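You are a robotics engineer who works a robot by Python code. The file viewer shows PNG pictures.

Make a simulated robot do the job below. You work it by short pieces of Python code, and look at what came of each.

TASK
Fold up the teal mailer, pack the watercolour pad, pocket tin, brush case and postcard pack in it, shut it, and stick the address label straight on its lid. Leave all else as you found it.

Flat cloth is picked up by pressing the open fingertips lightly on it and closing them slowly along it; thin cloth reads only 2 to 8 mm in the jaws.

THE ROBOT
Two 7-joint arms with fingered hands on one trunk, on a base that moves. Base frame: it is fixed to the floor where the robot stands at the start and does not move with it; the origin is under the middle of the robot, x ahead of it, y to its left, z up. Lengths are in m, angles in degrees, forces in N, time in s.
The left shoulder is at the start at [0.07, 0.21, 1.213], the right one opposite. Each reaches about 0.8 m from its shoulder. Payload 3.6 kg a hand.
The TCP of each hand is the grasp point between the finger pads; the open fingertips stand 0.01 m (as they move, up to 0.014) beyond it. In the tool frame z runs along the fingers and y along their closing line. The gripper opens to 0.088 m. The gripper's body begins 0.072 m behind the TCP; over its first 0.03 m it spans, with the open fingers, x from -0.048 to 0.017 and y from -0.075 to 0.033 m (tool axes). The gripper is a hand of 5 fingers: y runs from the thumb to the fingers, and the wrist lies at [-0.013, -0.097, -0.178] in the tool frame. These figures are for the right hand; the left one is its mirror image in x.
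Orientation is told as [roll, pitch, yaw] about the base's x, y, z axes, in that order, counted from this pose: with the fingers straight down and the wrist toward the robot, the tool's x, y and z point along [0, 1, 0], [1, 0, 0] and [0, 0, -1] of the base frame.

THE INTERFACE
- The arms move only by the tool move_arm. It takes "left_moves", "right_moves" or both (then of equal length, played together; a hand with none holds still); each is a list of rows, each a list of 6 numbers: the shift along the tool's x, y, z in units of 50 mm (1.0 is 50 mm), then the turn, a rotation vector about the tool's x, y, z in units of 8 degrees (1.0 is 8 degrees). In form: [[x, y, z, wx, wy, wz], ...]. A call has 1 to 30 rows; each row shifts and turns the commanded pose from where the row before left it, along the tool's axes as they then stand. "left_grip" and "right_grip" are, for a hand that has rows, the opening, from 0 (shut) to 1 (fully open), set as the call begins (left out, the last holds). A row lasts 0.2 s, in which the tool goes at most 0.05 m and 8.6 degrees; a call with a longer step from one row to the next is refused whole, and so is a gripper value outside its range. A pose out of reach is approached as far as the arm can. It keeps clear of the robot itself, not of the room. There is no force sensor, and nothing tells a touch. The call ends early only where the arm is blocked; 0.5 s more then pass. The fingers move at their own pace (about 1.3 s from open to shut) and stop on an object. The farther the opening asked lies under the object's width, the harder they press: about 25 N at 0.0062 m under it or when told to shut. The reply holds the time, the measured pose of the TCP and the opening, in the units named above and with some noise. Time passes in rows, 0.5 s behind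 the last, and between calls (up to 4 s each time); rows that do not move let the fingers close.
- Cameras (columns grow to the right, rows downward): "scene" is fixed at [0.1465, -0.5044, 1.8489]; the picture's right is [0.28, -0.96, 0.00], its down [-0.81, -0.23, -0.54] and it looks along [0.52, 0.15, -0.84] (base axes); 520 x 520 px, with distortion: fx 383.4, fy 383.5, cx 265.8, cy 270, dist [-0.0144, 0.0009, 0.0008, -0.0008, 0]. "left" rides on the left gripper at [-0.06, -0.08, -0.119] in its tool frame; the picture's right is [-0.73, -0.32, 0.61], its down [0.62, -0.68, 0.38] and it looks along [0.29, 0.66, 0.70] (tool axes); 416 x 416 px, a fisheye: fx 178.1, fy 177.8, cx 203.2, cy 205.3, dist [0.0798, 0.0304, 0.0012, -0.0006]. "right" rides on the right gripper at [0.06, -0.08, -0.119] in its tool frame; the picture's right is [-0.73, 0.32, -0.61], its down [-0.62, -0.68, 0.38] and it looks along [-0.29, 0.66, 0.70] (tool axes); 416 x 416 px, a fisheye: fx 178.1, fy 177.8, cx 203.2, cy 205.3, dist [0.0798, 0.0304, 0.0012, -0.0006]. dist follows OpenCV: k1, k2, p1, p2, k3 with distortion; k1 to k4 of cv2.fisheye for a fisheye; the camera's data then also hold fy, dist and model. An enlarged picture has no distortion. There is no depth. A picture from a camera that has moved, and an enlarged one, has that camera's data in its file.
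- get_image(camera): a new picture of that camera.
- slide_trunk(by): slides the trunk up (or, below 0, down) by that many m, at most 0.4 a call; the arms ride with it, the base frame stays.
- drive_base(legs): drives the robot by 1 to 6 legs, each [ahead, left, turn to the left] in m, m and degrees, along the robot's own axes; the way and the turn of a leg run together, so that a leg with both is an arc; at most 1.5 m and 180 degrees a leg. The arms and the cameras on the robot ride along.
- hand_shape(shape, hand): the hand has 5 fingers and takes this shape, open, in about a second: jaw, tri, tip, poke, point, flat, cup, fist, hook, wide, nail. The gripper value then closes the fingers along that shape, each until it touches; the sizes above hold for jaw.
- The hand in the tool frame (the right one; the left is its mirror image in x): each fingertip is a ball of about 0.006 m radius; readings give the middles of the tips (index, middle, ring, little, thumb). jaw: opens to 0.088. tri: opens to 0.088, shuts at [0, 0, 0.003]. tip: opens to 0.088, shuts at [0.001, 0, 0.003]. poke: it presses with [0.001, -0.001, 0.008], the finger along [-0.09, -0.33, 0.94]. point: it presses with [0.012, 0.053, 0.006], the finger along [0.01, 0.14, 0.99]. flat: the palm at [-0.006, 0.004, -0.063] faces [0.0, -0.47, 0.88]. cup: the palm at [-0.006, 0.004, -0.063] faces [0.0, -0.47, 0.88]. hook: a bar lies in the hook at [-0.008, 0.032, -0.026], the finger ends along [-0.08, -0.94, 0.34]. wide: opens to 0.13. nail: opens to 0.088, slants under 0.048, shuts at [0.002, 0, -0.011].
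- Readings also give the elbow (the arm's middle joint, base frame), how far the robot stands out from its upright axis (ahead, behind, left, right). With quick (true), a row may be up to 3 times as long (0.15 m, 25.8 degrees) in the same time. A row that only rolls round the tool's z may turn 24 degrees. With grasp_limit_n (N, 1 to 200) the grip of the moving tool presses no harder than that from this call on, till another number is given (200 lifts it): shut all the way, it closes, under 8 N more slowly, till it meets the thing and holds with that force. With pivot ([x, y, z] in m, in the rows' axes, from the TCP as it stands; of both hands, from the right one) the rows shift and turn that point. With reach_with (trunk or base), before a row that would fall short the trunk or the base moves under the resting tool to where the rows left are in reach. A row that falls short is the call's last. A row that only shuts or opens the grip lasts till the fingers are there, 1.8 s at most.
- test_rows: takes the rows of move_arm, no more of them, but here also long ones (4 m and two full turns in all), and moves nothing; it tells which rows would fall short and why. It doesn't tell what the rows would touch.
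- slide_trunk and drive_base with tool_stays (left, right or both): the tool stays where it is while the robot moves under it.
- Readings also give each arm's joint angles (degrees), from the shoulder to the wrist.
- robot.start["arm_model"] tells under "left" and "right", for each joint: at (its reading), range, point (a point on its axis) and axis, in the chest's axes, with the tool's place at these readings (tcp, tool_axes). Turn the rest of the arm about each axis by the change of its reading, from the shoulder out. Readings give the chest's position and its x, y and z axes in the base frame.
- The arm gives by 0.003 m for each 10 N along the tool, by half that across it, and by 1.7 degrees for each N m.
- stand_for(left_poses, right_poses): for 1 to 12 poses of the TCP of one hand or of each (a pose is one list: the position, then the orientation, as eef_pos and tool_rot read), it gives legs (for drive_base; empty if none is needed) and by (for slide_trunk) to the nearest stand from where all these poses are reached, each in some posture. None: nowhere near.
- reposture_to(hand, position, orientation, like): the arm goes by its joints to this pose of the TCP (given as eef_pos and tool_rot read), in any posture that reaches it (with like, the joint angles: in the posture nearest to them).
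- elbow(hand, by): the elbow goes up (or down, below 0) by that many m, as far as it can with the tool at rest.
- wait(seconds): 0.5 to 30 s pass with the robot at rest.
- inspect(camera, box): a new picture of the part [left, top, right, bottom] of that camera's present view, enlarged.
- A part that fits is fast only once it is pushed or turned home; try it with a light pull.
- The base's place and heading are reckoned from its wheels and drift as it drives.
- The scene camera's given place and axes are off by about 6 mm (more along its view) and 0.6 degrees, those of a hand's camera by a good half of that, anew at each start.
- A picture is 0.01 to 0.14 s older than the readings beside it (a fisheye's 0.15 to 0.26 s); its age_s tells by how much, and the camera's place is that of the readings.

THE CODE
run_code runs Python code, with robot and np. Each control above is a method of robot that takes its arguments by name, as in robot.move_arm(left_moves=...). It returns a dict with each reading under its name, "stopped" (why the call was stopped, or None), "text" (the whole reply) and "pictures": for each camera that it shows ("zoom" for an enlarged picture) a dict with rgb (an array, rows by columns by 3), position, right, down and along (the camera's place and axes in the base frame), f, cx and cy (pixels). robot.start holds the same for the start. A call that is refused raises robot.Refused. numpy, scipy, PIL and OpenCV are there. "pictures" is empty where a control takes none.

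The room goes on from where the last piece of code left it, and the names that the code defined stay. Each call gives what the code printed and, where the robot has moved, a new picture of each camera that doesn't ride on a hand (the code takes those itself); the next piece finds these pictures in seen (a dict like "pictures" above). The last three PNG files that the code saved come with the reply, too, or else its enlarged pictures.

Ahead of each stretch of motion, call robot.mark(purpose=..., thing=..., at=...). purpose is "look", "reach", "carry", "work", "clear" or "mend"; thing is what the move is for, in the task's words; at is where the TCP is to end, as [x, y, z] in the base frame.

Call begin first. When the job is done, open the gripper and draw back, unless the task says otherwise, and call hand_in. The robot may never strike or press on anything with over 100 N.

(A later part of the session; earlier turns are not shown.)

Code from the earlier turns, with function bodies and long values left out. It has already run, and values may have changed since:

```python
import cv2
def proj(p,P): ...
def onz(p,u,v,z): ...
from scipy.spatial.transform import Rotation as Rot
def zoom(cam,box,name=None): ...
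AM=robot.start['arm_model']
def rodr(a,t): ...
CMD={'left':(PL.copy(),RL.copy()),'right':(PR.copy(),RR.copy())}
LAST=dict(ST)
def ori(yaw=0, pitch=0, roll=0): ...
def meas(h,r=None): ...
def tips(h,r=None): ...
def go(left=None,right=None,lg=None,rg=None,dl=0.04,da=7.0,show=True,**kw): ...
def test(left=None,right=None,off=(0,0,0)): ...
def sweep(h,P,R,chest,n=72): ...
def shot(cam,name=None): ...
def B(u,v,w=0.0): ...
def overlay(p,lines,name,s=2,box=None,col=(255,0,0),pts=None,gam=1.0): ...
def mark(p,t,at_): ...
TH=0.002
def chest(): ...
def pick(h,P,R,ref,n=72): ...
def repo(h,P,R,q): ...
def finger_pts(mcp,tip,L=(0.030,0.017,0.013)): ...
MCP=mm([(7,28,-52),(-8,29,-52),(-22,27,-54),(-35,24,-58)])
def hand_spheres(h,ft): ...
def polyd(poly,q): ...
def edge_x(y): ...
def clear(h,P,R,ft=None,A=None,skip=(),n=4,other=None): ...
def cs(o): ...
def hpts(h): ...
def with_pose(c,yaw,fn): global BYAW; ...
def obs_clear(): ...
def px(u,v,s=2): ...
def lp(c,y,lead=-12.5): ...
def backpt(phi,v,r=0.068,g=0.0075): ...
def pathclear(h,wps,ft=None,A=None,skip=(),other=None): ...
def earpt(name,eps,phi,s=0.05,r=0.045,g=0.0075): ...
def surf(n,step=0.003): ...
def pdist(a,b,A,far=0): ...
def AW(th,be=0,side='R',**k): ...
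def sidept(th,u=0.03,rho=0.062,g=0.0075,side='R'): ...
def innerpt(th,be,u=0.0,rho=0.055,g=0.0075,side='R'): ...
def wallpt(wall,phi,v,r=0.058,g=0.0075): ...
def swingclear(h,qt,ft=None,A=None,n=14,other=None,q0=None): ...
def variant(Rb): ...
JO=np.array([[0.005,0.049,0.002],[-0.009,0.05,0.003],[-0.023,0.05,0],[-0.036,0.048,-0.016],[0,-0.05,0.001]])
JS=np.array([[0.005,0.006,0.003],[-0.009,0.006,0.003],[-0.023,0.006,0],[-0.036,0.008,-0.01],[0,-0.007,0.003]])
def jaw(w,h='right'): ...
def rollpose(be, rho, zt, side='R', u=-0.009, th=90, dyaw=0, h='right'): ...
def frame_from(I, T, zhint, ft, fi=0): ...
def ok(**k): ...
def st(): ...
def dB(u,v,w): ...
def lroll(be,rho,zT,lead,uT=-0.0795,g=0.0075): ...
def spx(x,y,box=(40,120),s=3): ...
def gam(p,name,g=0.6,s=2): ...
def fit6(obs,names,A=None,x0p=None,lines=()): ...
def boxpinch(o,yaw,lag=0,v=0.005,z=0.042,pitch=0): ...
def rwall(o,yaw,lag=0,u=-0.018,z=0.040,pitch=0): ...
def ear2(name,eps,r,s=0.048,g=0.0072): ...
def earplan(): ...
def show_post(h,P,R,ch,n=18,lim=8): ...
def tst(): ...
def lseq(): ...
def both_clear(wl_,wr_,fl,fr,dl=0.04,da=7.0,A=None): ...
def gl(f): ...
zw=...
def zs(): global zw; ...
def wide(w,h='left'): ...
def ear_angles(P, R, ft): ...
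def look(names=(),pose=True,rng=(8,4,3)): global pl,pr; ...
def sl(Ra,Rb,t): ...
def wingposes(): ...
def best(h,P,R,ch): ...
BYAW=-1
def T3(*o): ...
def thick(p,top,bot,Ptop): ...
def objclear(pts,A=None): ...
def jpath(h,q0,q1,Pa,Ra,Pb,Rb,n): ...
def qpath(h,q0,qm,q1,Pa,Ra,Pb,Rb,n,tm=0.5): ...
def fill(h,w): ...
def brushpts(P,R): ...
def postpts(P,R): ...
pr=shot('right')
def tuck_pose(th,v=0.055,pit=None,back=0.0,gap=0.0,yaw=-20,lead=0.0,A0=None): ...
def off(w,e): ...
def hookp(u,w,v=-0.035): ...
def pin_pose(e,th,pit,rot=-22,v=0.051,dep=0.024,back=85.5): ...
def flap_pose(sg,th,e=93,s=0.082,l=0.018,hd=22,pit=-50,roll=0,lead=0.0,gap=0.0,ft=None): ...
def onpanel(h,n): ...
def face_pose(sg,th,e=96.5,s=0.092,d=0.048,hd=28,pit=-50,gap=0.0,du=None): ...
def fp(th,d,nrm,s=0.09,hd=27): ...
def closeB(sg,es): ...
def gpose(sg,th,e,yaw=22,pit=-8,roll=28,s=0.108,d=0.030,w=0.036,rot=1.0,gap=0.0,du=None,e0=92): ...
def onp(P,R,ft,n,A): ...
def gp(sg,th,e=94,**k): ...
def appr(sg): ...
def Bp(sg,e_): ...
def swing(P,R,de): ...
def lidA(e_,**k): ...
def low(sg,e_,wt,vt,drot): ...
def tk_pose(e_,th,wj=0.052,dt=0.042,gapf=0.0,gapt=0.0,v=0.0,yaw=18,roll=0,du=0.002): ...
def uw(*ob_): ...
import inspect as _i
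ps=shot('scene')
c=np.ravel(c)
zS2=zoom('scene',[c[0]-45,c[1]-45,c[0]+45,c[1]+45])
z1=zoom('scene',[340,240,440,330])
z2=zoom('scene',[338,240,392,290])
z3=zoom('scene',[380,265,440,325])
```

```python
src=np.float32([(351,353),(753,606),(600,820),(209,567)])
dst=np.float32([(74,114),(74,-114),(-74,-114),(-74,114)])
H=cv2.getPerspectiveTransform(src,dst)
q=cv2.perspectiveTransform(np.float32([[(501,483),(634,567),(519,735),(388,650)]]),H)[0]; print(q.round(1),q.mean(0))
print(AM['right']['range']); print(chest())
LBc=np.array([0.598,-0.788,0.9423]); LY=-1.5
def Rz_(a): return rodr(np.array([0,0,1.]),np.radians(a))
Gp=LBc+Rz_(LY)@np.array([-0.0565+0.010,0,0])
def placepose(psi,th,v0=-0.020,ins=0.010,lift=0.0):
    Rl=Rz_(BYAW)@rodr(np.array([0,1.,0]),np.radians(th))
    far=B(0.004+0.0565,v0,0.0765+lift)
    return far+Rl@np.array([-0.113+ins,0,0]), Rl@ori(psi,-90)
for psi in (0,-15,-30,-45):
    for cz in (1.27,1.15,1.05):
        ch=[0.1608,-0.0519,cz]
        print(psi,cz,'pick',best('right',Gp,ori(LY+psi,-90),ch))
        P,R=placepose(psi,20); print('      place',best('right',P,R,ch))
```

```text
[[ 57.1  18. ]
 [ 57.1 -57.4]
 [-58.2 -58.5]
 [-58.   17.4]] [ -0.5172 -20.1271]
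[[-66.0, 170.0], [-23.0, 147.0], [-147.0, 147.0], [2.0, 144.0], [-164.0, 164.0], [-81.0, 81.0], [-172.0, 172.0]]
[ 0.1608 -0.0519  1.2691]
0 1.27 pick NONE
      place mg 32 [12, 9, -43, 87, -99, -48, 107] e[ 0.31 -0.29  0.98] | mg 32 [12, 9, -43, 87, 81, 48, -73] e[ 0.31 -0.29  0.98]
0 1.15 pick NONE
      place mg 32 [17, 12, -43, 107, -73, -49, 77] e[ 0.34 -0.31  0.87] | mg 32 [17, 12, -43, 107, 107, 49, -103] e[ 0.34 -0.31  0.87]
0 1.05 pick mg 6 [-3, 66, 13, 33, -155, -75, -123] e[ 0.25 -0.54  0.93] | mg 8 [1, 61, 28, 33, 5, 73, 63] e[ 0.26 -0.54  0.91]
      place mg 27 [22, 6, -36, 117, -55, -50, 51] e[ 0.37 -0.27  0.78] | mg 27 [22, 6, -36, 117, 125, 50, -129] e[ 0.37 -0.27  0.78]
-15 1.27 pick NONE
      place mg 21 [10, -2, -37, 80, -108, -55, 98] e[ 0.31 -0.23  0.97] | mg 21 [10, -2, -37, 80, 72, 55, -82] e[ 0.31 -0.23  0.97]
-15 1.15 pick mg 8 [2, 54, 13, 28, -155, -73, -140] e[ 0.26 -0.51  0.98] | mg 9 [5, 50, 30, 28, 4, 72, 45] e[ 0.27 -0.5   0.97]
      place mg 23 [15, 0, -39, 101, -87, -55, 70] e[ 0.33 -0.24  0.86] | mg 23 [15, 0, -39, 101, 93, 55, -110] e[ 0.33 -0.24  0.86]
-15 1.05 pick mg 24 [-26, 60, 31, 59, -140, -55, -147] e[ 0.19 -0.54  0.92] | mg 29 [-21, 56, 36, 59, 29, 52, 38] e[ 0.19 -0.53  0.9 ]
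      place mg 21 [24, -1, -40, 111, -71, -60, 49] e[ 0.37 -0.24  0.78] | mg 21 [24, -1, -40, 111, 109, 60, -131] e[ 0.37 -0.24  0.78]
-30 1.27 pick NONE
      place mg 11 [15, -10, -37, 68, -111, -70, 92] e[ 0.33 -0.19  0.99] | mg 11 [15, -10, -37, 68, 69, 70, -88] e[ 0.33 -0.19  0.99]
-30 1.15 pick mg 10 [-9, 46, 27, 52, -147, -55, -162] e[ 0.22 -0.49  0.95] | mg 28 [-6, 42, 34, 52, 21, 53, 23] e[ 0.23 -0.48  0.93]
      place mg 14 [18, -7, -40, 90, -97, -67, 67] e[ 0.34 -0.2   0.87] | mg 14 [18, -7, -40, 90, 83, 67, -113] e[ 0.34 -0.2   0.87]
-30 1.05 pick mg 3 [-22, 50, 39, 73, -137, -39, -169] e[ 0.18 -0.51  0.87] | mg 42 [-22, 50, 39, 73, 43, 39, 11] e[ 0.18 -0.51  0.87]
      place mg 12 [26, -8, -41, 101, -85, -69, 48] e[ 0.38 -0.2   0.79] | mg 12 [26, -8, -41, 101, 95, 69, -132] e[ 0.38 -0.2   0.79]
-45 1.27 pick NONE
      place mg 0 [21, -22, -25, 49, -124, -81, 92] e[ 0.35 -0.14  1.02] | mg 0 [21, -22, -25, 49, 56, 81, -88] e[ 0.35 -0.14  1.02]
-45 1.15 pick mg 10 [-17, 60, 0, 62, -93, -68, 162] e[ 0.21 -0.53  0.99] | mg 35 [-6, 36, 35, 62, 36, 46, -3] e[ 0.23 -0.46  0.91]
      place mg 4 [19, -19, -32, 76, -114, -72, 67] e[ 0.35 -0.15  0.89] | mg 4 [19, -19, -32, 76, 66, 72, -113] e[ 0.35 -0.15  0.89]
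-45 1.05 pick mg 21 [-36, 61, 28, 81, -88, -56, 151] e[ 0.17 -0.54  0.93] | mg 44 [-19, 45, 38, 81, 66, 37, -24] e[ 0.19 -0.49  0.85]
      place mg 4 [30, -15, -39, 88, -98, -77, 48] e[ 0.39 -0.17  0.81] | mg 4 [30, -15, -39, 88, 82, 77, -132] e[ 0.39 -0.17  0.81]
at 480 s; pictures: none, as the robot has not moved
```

```python
print('JO',JO,'JS',JS,'MCP',MCP,'TH',TH,sep='\n')
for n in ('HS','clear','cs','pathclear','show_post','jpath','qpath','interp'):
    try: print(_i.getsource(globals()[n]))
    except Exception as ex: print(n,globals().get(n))
F=rodr(np.array([0,0,1.]),np.pi)
for psi in (0,-15,-30,-45):
    for cz in (1.35,1.27,1.15):
        ch=[0.1608,-0.0519,cz]
        print(psi,cz,'pick',best('right',Gp,ori(LY+psi,-90)@F,ch))
        P,R=placepose(psi,12); print('      place',best('right',P,R@F,ch))
```

```text
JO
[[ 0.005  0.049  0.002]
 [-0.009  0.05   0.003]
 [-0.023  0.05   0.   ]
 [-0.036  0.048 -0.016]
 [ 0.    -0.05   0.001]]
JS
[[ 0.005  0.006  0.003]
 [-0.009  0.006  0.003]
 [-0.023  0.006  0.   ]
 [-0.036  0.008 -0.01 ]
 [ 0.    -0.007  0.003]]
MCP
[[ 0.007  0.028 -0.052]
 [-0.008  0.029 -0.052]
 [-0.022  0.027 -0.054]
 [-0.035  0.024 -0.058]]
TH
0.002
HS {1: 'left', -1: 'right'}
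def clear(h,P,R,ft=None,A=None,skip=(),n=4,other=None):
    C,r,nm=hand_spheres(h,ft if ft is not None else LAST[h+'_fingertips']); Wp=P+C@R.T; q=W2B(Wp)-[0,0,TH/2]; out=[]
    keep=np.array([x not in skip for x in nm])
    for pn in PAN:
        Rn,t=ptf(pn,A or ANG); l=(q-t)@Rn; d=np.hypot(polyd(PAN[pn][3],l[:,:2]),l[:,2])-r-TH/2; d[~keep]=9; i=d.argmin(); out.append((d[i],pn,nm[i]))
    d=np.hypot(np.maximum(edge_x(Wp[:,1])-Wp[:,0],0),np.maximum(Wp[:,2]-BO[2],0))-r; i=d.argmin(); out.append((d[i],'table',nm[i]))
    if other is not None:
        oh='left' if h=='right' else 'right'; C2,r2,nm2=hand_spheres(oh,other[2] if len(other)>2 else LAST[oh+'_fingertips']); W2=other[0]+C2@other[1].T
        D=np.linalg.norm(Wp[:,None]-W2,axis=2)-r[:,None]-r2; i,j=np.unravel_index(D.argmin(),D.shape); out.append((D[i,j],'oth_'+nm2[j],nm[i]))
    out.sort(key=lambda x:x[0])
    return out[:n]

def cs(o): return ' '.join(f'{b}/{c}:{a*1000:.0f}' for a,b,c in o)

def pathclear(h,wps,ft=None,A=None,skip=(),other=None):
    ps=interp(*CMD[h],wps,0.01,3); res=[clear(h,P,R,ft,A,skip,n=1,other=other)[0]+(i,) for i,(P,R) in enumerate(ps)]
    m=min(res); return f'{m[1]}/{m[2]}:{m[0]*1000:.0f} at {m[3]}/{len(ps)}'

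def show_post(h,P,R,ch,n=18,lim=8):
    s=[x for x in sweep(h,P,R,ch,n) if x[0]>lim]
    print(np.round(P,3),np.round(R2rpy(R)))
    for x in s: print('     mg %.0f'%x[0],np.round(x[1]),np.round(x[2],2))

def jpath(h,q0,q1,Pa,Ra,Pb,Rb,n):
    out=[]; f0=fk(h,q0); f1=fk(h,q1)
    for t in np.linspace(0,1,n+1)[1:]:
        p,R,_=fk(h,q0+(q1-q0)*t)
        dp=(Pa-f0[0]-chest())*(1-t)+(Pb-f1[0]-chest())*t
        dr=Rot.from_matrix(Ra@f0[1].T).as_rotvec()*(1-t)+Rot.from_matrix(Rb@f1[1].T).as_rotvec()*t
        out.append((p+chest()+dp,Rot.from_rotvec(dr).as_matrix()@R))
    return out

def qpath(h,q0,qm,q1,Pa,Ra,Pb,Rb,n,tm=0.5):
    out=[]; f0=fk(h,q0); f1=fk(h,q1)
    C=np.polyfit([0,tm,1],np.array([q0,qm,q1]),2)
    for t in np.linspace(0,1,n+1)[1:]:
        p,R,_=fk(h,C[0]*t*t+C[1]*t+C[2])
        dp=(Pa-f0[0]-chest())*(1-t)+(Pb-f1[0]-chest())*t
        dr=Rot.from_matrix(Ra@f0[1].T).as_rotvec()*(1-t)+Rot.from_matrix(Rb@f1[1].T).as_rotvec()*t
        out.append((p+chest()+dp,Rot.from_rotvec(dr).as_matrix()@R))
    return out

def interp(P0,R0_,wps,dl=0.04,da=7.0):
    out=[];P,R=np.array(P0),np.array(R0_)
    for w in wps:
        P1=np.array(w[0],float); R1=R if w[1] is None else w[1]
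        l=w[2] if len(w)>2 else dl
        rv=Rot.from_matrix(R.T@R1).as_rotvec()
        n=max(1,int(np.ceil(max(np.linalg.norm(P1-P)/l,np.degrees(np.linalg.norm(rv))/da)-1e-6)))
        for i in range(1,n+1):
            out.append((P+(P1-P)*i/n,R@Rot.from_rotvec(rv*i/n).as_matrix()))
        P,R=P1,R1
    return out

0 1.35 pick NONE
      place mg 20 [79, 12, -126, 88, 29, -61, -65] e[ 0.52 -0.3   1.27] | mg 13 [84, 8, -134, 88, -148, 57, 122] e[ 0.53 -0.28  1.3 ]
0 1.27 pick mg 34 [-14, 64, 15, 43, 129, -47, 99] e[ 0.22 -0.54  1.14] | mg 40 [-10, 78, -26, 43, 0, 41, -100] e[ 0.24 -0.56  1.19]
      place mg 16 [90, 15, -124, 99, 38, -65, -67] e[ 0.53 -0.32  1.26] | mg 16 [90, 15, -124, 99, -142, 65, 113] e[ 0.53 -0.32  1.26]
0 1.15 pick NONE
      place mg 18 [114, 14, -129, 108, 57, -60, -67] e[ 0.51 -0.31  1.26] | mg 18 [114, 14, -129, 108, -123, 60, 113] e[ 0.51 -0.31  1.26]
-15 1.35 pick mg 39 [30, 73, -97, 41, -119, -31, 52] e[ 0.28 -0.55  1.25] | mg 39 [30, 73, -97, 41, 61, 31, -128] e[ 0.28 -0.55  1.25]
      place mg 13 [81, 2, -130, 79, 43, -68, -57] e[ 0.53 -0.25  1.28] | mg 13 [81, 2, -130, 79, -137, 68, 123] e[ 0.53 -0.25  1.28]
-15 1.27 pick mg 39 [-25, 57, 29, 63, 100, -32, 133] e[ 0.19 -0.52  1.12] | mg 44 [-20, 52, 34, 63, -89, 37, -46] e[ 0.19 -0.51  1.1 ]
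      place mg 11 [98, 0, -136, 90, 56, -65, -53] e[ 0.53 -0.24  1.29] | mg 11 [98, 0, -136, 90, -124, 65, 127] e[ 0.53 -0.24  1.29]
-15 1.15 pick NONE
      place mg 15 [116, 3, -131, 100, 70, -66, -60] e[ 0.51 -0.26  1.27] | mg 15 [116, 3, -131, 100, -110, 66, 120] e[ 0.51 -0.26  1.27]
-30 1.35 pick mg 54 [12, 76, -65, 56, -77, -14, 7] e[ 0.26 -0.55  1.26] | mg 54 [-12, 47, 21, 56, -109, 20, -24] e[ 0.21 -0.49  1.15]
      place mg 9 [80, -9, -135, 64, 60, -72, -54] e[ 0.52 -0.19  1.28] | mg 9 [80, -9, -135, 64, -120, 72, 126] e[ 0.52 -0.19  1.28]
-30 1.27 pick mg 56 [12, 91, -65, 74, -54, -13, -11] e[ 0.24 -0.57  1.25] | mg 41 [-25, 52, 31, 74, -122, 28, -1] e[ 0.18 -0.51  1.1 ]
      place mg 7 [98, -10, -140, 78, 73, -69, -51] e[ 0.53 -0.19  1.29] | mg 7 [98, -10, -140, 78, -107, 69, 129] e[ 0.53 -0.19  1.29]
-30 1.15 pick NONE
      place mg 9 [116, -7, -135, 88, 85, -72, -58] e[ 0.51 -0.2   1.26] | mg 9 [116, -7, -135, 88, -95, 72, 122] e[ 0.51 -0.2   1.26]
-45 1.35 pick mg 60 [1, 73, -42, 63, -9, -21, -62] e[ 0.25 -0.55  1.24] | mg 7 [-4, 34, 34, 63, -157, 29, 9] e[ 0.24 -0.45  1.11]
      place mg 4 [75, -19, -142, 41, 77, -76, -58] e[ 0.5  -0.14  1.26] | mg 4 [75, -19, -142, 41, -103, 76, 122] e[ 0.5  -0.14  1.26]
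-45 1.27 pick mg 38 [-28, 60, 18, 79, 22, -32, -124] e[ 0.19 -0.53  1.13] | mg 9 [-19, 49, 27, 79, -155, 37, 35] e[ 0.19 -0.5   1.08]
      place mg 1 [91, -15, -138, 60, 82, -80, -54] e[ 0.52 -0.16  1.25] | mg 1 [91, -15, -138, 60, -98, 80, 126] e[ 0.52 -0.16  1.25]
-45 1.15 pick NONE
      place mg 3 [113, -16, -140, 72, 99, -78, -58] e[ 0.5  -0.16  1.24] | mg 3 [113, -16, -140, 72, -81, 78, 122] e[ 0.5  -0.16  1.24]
at 480 s; pictures: none, as the robot has not moved
```

```python
P,R=CMD['right']
w=[(P+[0,0,0.012],R,0.012),(P+[-0.025,-0.045,0.075],R@rodr(np.array([0,0,1.]),np.radians(-10)),0.03)]
print(pathclear('right',w,skip=()))
if ok(right=w):
    mark('clear','teal mailer',w[-1][0])
    go(right=w,rg=0.45)
    look(None); gam(zw,'o.png',0.8,2)
    print(LAST['right_joint angles'])
```

```text
lid/mid6:-3 at 0/5
right pos [ 0.6837 -0.1245  1.0124] rpy [7.6, -4.6, 20.1] err mm [-0.9  1.2  1. ] deg [ 0.3 -0.2 -0.1] w 0.0397 q [96.0, 41.3, -114.2, 113.5, 44.9, -43.8, 77.6]
t 483.7 stopped None chest [0.1632, -0.0524, 1.2687] base [0.1589, -0.0532, -0.1]
[96.0, 41.3, -114.2, 113.5, 44.9, -43.8, 77.6]
at 484 s; pictures: scene, o2.png, o3.png, o.png
```

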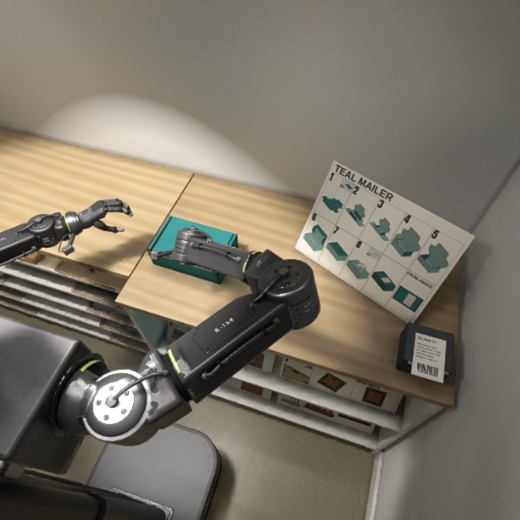

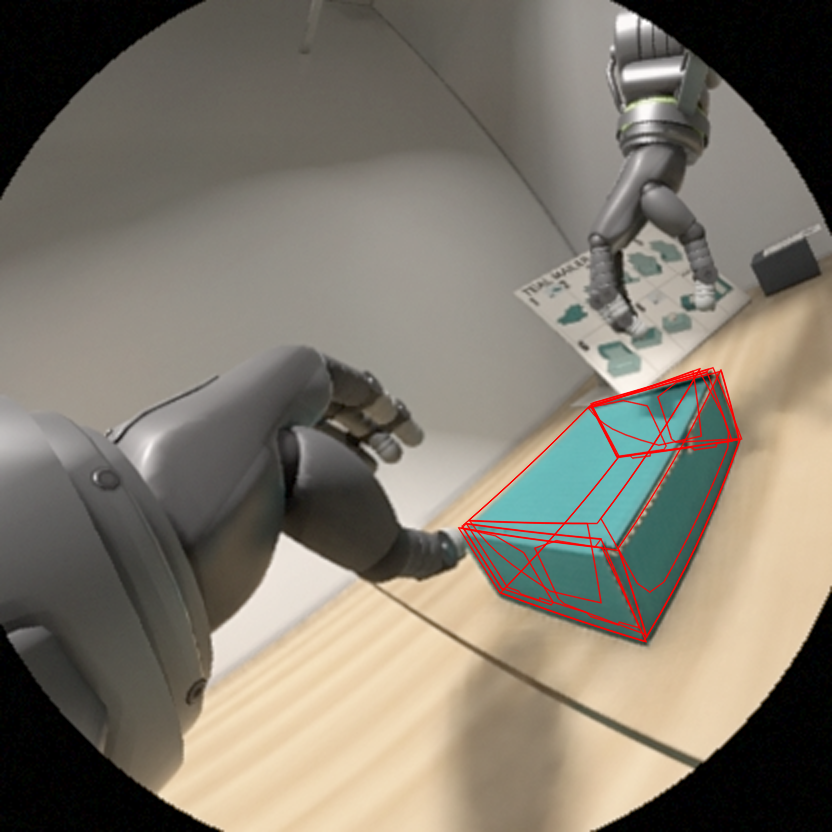

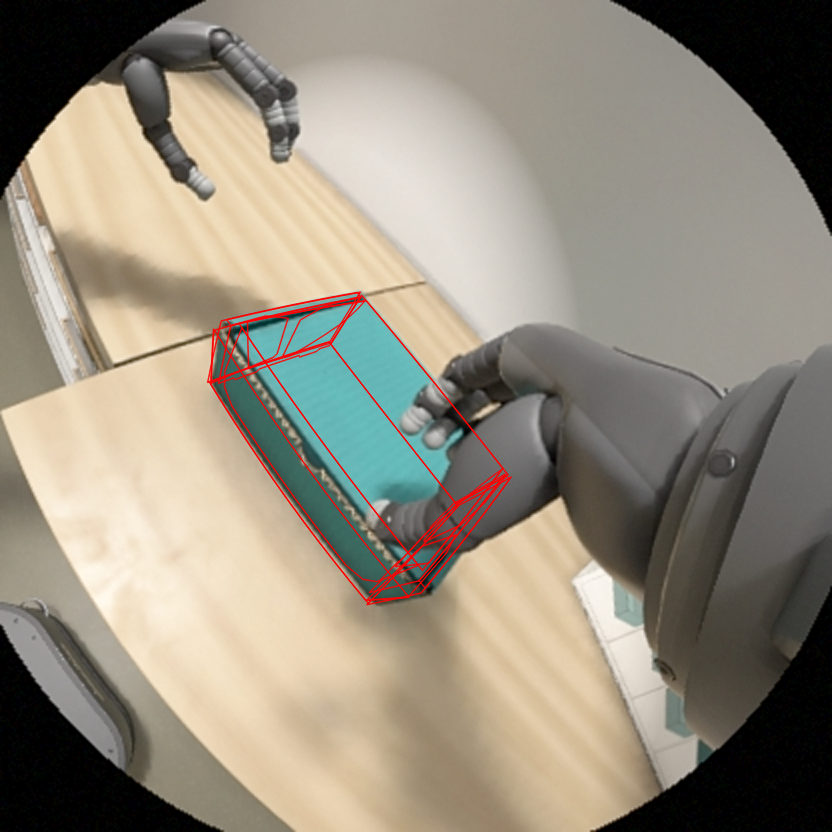

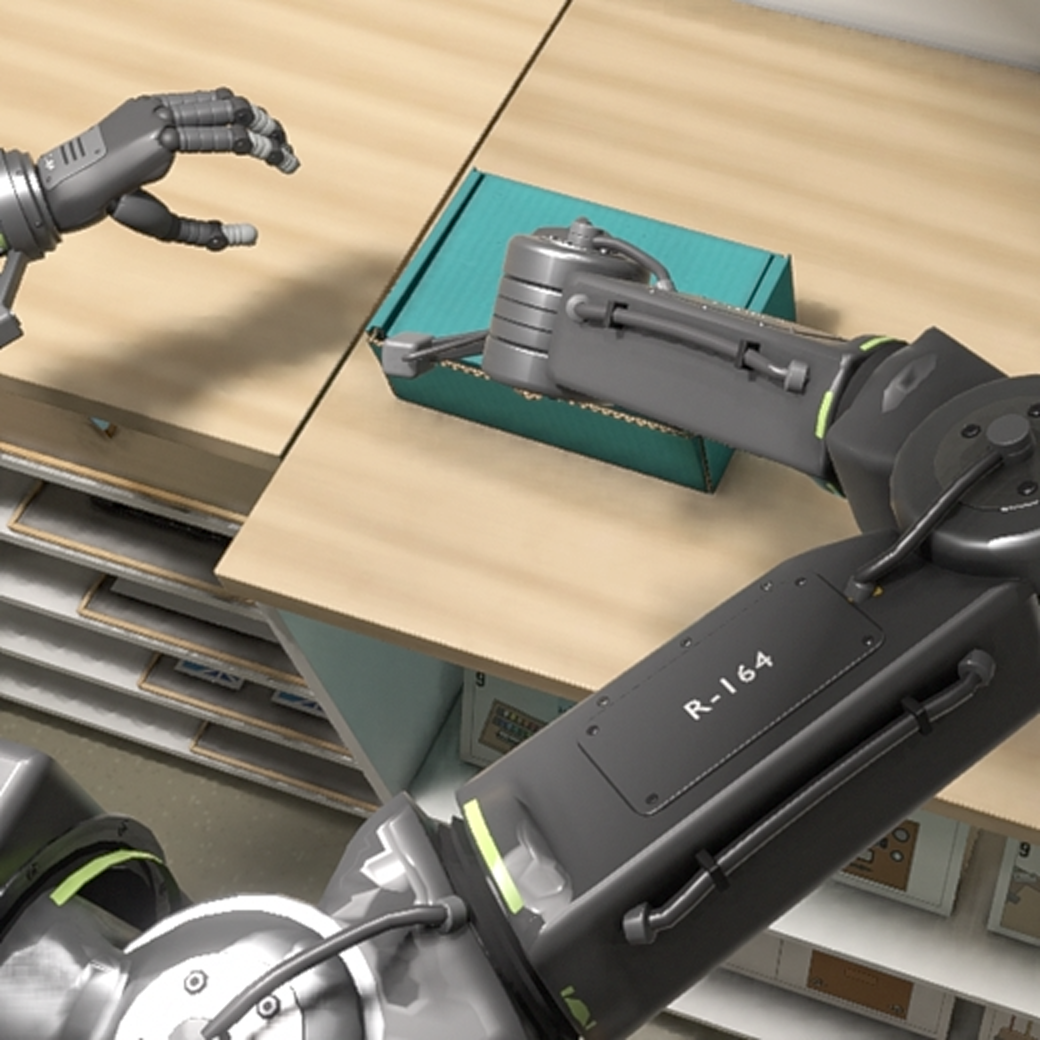

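```python
F=rodr(np.array([0,0,1.]),np.pi)
q0=np.array(LAST['right_joint angles'])
for psi in (-10,-15,-20):
    Rg=ori(LY+psi,-90)@F
    hd=Rg[:,2]
    Ppre=Gp-0.055*hd+[0,0,0.004]
    print('psi',psi)
    for nm,P in (('pre',Ppre),('grasp',Gp)):
        s=[x for x in sweep('right',P,Rg,chest(),36) if x[0]>15 and x[1][5]<0 and x[1][2]<-20 and x[1][2]>-125]
        for x in s: print('  ',nm,'mg %.0f'%x[0],np.round(x[1]),np.round(x[2],2),np.round(x[3],2))
```

```text
psi -10
   pre mg 31 [ -35.   99.  -44.   68. -102.  -41.   39.] [ 0.26 -0.57  1.28] [ 0.33 -0.73  1.04]
   pre mg 46 [   2.   96.  -73.   68. -113.  -35.   42.] [ 0.24 -0.57  1.27] [ 0.33 -0.73  1.04]
   pre mg 29 [  56.   96. -118.   68. -125.  -30.   47.] [ 0.22 -0.57  1.26] [ 0.33 -0.73  1.04]
   grasp mg 17 [ -30.   86.  -21.   58. -147.  -26.   65.] [ 0.24 -0.57  1.23] [ 0.38 -0.74  1.04]
psi -15
   pre mg 20 [-46. 104. -39.  74. -85. -42.  32.] [ 0.29 -0.56  1.29] [ 0.33 -0.71  1.04]
   pre mg 40 [-26. 100. -51.  74. -93. -36.  32.] [ 0.26 -0.57  1.29] [ 0.33 -0.71  1.04]
   pre mg 50 [  11.   97.  -79.   74. -102.  -30.   33.] [ 0.23 -0.57  1.28] [ 0.33 -0.71  1.04]
   pre mg 31 [  56.   98. -116.   74. -114.  -24.   38.] [ 0.21 -0.57  1.27] [ 0.33 -0.71  1.04]
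psi -20
   pre mg 25 [-41. 105. -42.  80. -76. -39.  25.] [ 0.29 -0.56  1.3 ] [ 0.34 -0.69  1.04]
   pre mg 46 [-20. 101. -54.  80. -82. -32.  23.] [ 0.26 -0.57  1.3 ] [ 0.34 -0.69  1.04]
   pre mg 49 [ 15.  98. -81.  80. -88. -26.  21.] [ 0.23 -0.57  1.29] [ 0.34 -0.69  1.04]
   pre mg 33 [  56.   99. -114.   80.  -96.  -19.   22.] [ 0.2  -0.57  1.27] [ 0.34 -0.69  1.04]
   grasp mg 56 [   3.   91.  -59.   68. -108.  -17.   38.] [ 0.25 -0.57  1.25] [ 0.39 -0.71  1.04]
at 484 s; pictures: none, as the robot has not moved
```

```python
PSI=-15
Rg=ori(LY+PSI,-90)@F; hd=Rg[:,2]
Ppre=Gp-0.06*hd+[0,0,0.005]
Pa,Ra=CMD['right']
q1=pick('right',Ppre,Rg,[30,97,-92,74,-105,-28,35])[1]; print(q1.round())
jp=jpath('right',q0,q1,Pa,Ra,Ppre,Rg,14)
for P,R in jp: print(P.round(3),R[:,2].round(2),R[:,1].round(2),cs(clear('right',P,R,n=2)))
print(test(right=jp))
# direct geodesic
rv=Rot.from_matrix(Ra.T@Rg).as_rotvec(); print(np.degrees(rv),np.degrees(np.linalg.norm(rv)))
print(test(right=[(Ppre,Rg)]))
```

```text
[  36.   98. -101.   75. -107.  -27.   34.]
[ 0.715 -0.167  0.998] [ 0.16  0.07 -0.98] [0.92 0.36 0.17] lid/th4:40 tuck/th4:40
[ 0.739 -0.215  0.983] [ 0.28 -0.03 -0.96] [0.89 0.39 0.24] lid/idx6:38 dustR/idx6:38
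[ 0.754 -0.268  0.969] [ 0.38 -0.15 -0.91] [0.86 0.43 0.28] sideR/idx6:55 stripR/idx6:55
[ 0.76  -0.324  0.955] [ 0.46 -0.29 -0.84] [0.82 0.49 0.28] table/th4:78 stripR/idx2:96
[ 0.758 -0.381  0.942] [ 0.52 -0.42 -0.74] [0.79 0.56 0.24] table/th4:67 sideR/idx0:138
[ 0.748 -0.437  0.932] [ 0.57 -0.54 -0.62] [0.76 0.63 0.15] table/th4:60 sideR/idx0:182
[ 0.731 -0.491  0.925] [ 0.61 -0.63 -0.48] [0.73 0.68 0.02] table/cam:48 sideR/palm:230
[ 0.708 -0.542  0.921] [ 0.64 -0.69 -0.34] [ 0.69  0.71 -0.14] table/cam:35 sideR/palm:278
[ 0.68  -0.589  0.919] [ 0.68 -0.71 -0.19] [ 0.63  0.7  -0.33] table/cam:35 sideR/palm:323
[ 0.648 -0.632  0.92 ] [ 0.73 -0.68 -0.07] [ 0.55  0.65 -0.53] table/idx2:29 sideR/palm:364
[ 0.613 -0.671  0.923] [ 0.79 -0.61  0.03] [ 0.45  0.54 -0.71] table/idx2:24 sideR/palm:408
[ 0.575 -0.706  0.928] [ 0.85 -0.52  0.07] [ 0.31  0.4  -0.86] table/idx2:24 sideR/palm:457
[ 0.536 -0.739  0.936] [ 0.91 -0.4   0.07] [ 0.16  0.21 -0.96] table/idx2:31 sideR/palm:510
[ 0.494 -0.77   0.947] [ 0.96 -0.28  0.  ] [ 0.  0. -1.] table/ring4:56 sideR/lit6:566
every row is in reach
right fingertips at the last pose, as now bent (base frame): [[0.496, -0.776, 0.922], [0.499, -0.762, 0.922], [0.5, -0.748, 0.922], [0.494, -0.733, 0.92], [0.495, -0.771, 0.974]]
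[  44.715  -106.9495 -110.5551] 160.1875581162381
every row is in reach
right fingertips at the last pose, as now bent (base frame): [[0.496, -0.776, 0.922], [0.499, -0.762, 0.922], [0.5, -0.748, 0.922], [0.494, -0.733, 0.92], [0.495, -0.771, 0.974]]
at 484 s; pictures: scene
```

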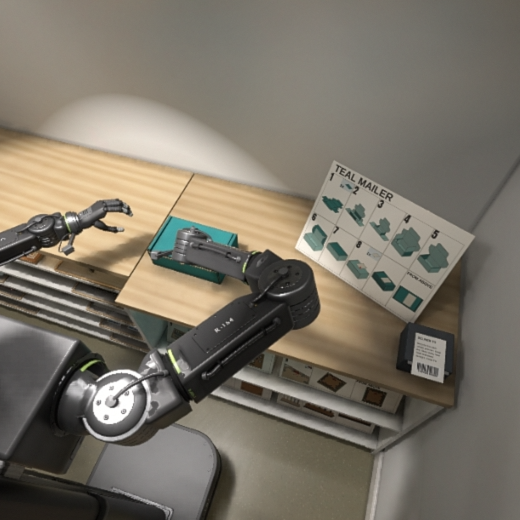

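```python
def disp_clear(P,R,h='right'):
    C,r,nm=hand_spheres(h,LAST[h+'_fingertips']); Wp=P+C@R.T
    lo=np.array([0.54,-0.855,0.86]); hi=np.array([0.70,-0.73,0.945])
    d=np.linalg.norm(np.maximum(np.maximum(lo-Wp,Wp-hi),0),axis=1)-r
    dw=(Wp[:,1]-r).min()+0.89
    return d.min(),nm[d.argmin()],dw
N=24
rv=Rot.from_matrix(Ra.T@Rg).as_rotvec()
wp=[]
for t in np.linspace(0,1,N+1)[1:]:
    s=0.5*t+0.5*(3*t*t-2*t**3)
    P=Pa+(Ppre-Pa)*s+np.array([-0.02,0,0.025])*np.sin(np.pi*s)
    wp.append((P,Ra@Rot.from_rotvec(rv*t).as_matrix()))
for P,R in wp[::2]+wp[-1:]: print(P.round(3),R[:,2].round(2),cs(clear('right',P,R,n=1)),np.round(disp_clear(P,R)[0::2],3))
print(max(np.linalg.norm(a[0]-b[0]) for a,b in zip(wp,wp[1:])))
Pp,Rp=placepose(PSI,17); Rp=Rp@F
print(test(right=wp+[(Gp,Rg),(Gp+[-0.03,0.0,0.04],Rg),(Pp+[0,0,0.04],Rp),(Pp,Rp)]))
```

```text
[ 0.679 -0.141  1.012] [ 0.03  0.06 -1.  ] lid/mid6:57 [0.522 0.631]
[ 0.663 -0.18   1.013] [ 0.05 -0.1  -0.99] lid/mid6:58 [0.506 0.609]
[ 0.644 -0.229  1.013] [ 0.09 -0.26 -0.96] sideR/idx6:68 [0.481 0.579]
[ 0.623 -0.286  1.013] [ 0.16 -0.4  -0.9 ] sideR/idx4:101 [0.423 0.542]
[ 0.601 -0.348  1.011] [ 0.25 -0.52 -0.82] table/idx6:129 [0.361 0.499]
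[ 0.579 -0.414  1.007] [ 0.35 -0.61 -0.71] table/idx6:122 [0.297 0.448]
[ 0.56  -0.481  1.001] [ 0.46 -0.66 -0.6 ] table/idx6:112 [0.232 0.382]
[ 0.542 -0.547  0.992] [ 0.57 -0.67 -0.47] table/idx4:100 [0.17  0.318]
[ 0.527 -0.61   0.981] [ 0.68 -0.65 -0.35] table/idx4:86 [0.114 0.259]
[ 0.515 -0.667  0.97 ] [ 0.78 -0.58 -0.23] table/idx4:75 [0.066 0.196]
[ 0.505 -0.716  0.959] [ 0.87 -0.48 -0.12] table/mid4:66 [0.031 0.14 ]
[ 0.497 -0.755  0.951] [ 0.93 -0.36 -0.04] table/ring4:59 [0.029 0.094]
[ 0.494 -0.77   0.947] [ 0.96 -0.28 -0.  ] table/ring4:56 [0.033 0.076]
0.035137161252774864
every row is in reach
right fingertips at the last pose, as now bent (base frame): [[0.724, -0.109, 0.946], [0.727, -0.095, 0.945], [0.729, -0.081, 0.945], [0.723, -0.066, 0.945], [0.739, -0.105, 0.996]]
at 484 s; pictures: scene
```

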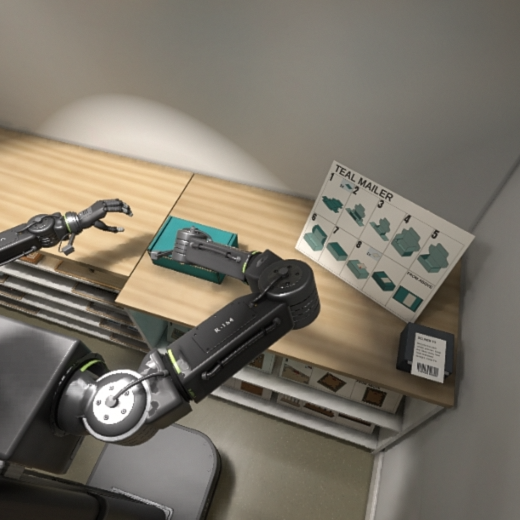

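```python
mark('reach','address label',Ppre)
go(right=wp,dl=0.04,da=7.5)
look(None); zw_box=zw; gam(zw,'o.png',0.8,2)
zL=zoom('scene',[383,315,473,405]); gam(zL,'o2.png',0.6,2)
gam(pr,'o3.png',0.7,2)
```

```text
right pos [ 0.4959 -0.7714  0.9461] rpy [-96.6, 89.8, 67.2] err mm [ 1.9 -1.7 -1.2] deg [ 0.2 -0.1  0.3] w 0.0401 q [86.8, 102.9, -136.4, 75.2, 44.9, 17.9, -130.4]
t 489.8 stopped None chest [0.1606, -0.0542, 1.2699] base [0.1589, -0.0532, -0.1]
at 490 s; pictures: scene, o.png, o2.png, o3.png
```

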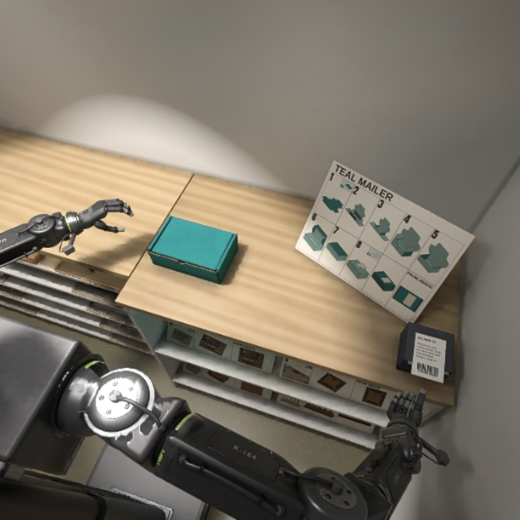

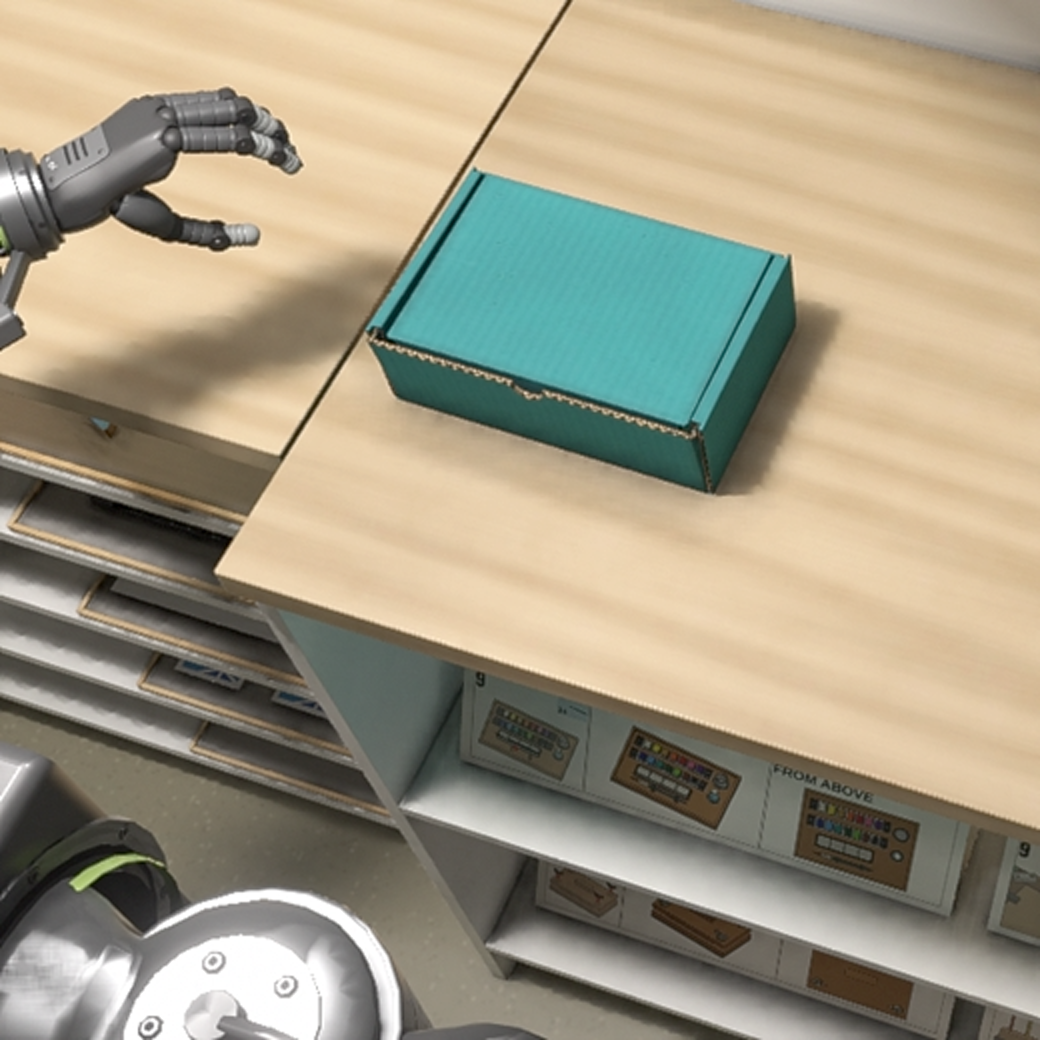

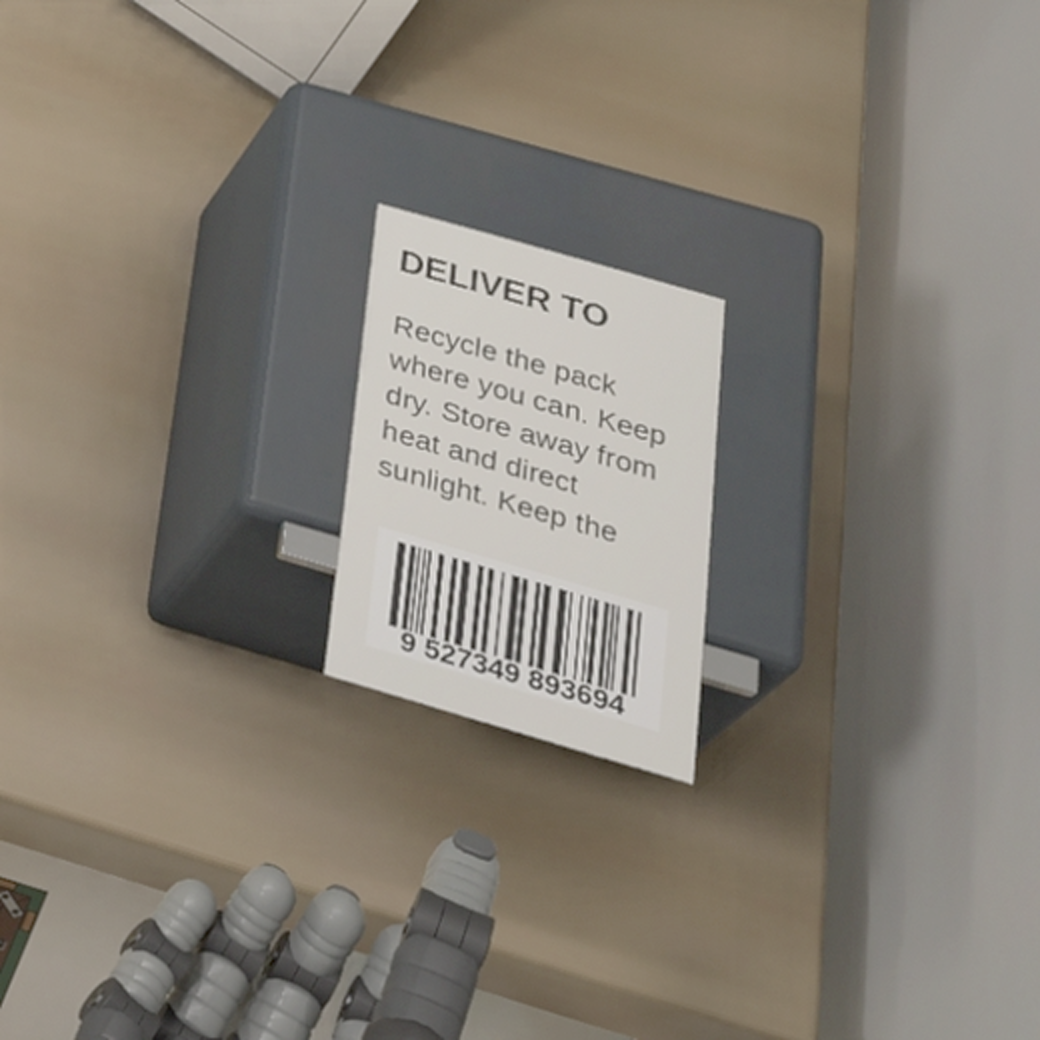

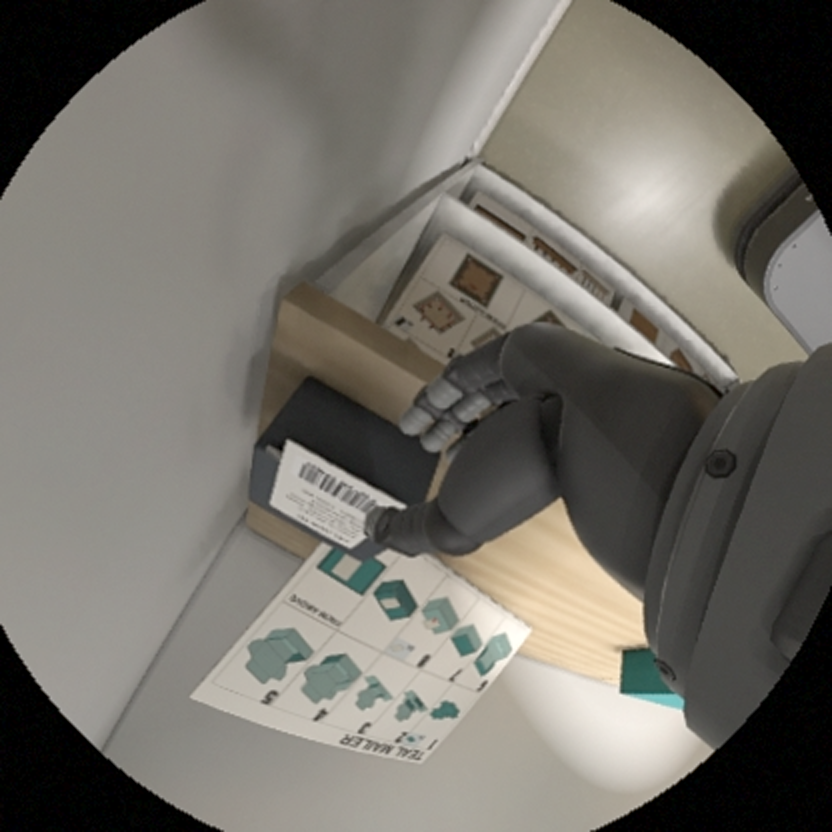

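```python
zR=zoom('right',[120,195,230,305]); gam(zR,'a.png',0.7,2)
zB=zoom('scene',[143,198,243,298]); gam(zB,'b.png',0.8,2)
zl=zoom('left',[220,170,380,330]); gam(zl,'c.png',0.8,2)
print(np.asarray(zR['rgb']).shape,np.asarray(zB['rgb']).shape)
```

```text
(416, 416, 3) (520, 520, 3)
at 490 s; pictures: a.png, b.png, c.png
```

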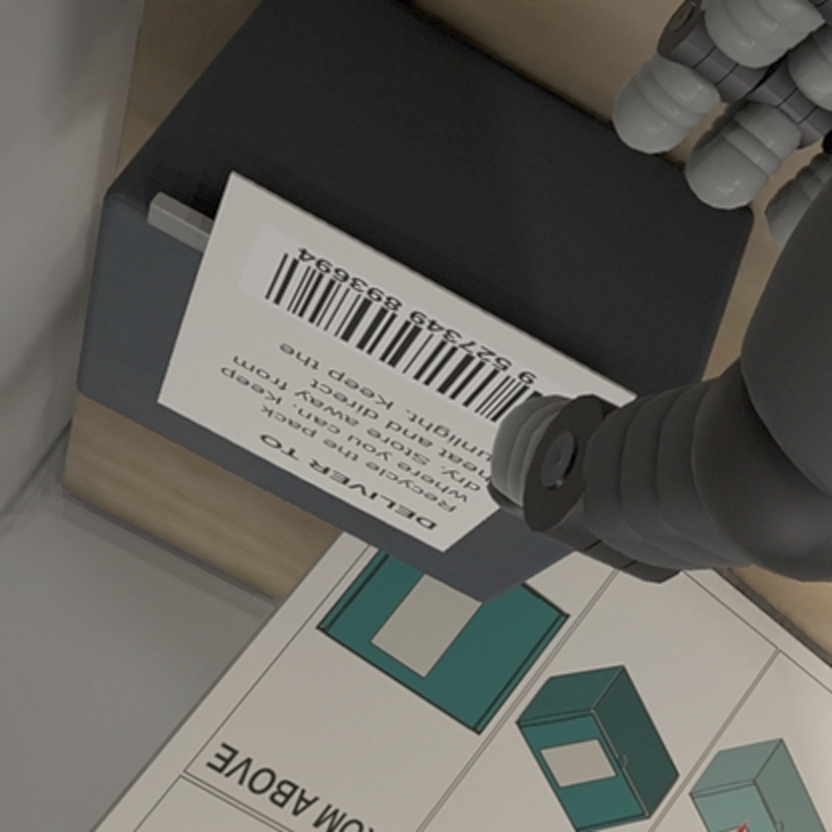

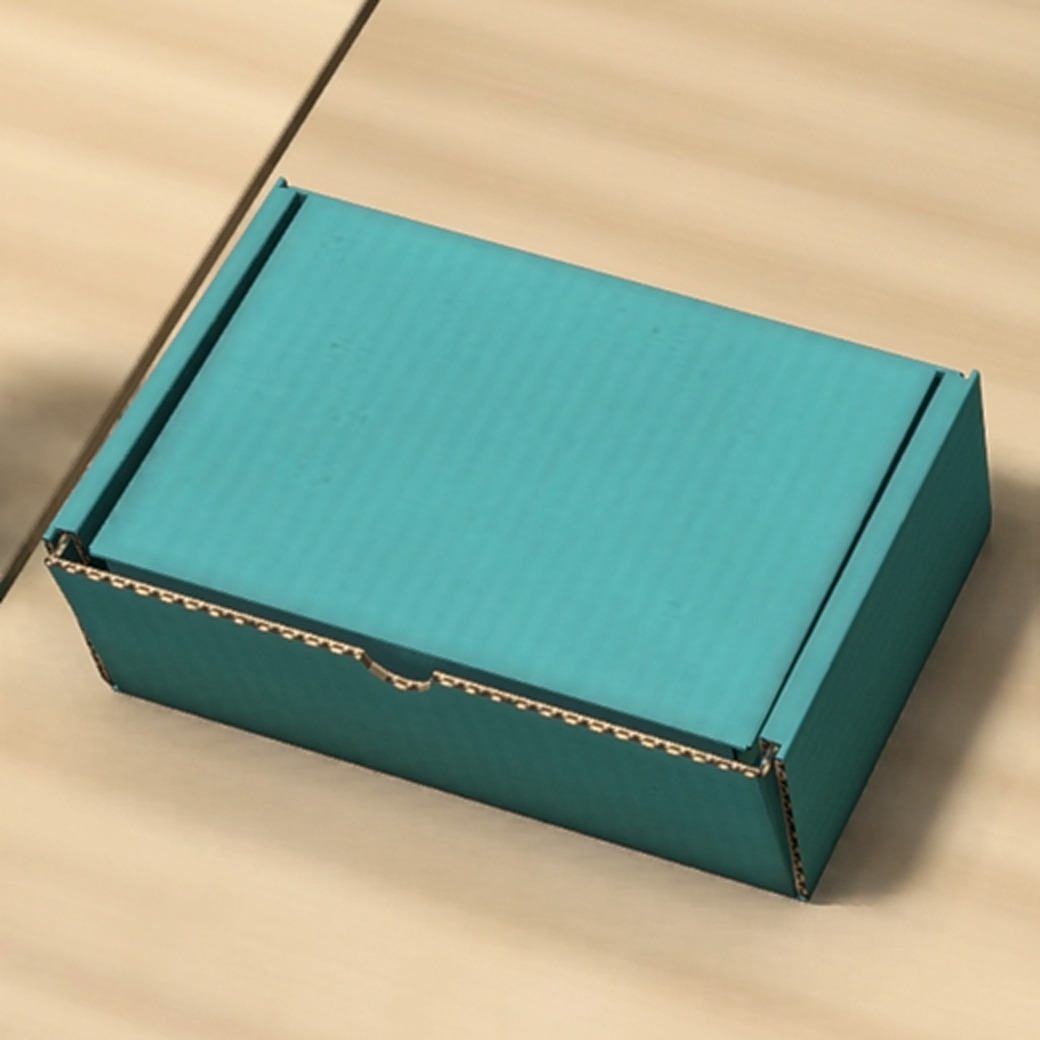

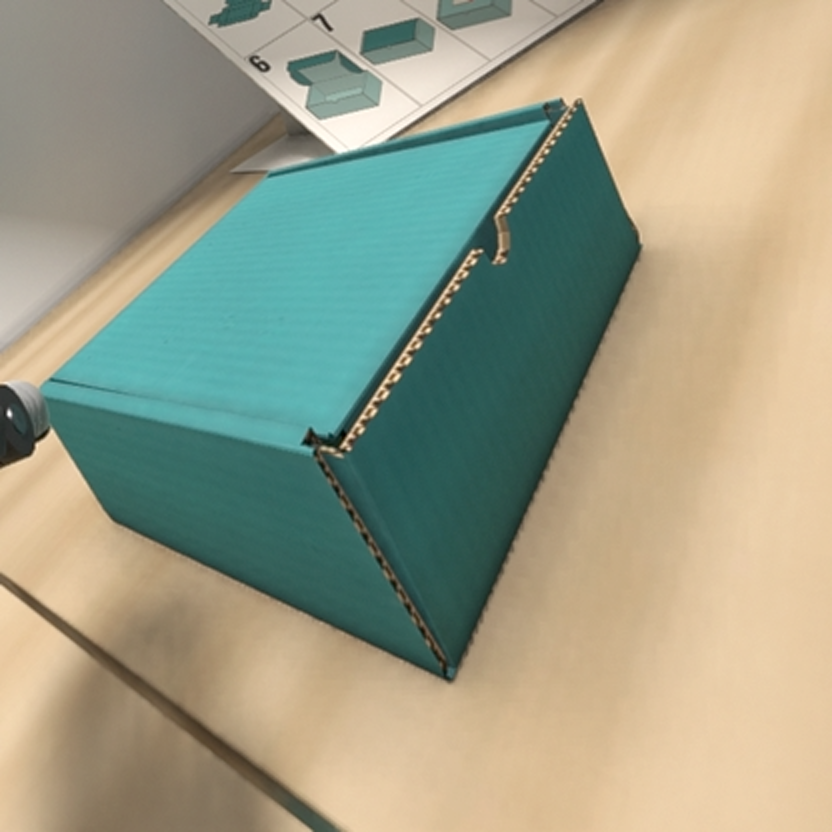

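```python
NR=T3((zL,px(693,784)),(zR,px(232,174)))
FR=T3((zL,px(724,299)),(zR,px(158,401)))
FL=T3((zL,px(378,204)),(zR,px(443,550)))
zlab=np.mean([NR[2],FR[2],FL[2]])
NL=onz(zL,*px(325,673),NR[2]); print(NL.round(4))
print('len',np.linalg.norm(FR-NR),'wid',np.linalg.norm(FR-FL),np.linalg.norm(NR-NL),'yaw',np.degrees(np.arctan2(*(FR-NR)[1::-1])),np.degrees(np.arctan2(*(FL-NL)[1::-1])))
T=tips('right'); print(T.round(4))
print('proj scene',(np.array(proj(zL,T))*2).round()); print('proj hand',(np.array(proj(zR,T))*2).round())
for k,q in ((4,(462,868)),(1,(326,920)),(2,(262,897)),(3,(186,908))):
    print(k,((onz(zL,*px(*q),T[k][2])-T[k])*1000).round(1))
print('lip',onz(zL,*px(279,553),zlab-0.002).round(4),onz(zL,*px(757,690),zlab-0.002).round(4))
overlay(zL,[],'a.png',2,pts=T,gam=0.6); overlay(zR,[],'b.png',2,pts=T,gam=0.7)
```

```text
[ 0.5455 -0.8271  0.9329] [0.5 0.5]
[ 0.6589 -0.8296  0.9349] [0.1 0.1]
[ 0.66   -0.7535  0.9354] [0.5 0.5]
[ 0.5479 -0.7518  0.9329]
len 0.11339948037980574 wid 0.07612785729930541 0.07531935545749692 yaw -1.2950287171677444 -0.882173711164454
[[ 0.4981 -0.7774  0.9207]
 [ 0.502  -0.7635  0.9206]
 [ 0.5022 -0.7493  0.9202]
 [ 0.4964 -0.7342  0.9179]
 [ 0.4979 -0.7713  0.972 ]]
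proj scene [[412. 952.]
 [345. 915.]
 [276. 895.]
 [197. 904.]
 [467. 872.]]
proj hand [[623. 120.]
 [696. 179.]
 [778. 223.]
 [888. 243.]
 [525. 461.]]
4 [0.5 1.2 0. ]
1 [-2.2  3.9  0. ]
2 [-1.2  2.8 -0. ]
3 [-1.4  2.2  0. ]
lip [ 0.5723 -0.7403  0.9324] [ 0.5704 -0.8401  0.9324]
at 490 s; pictures: a.png, b.png
```

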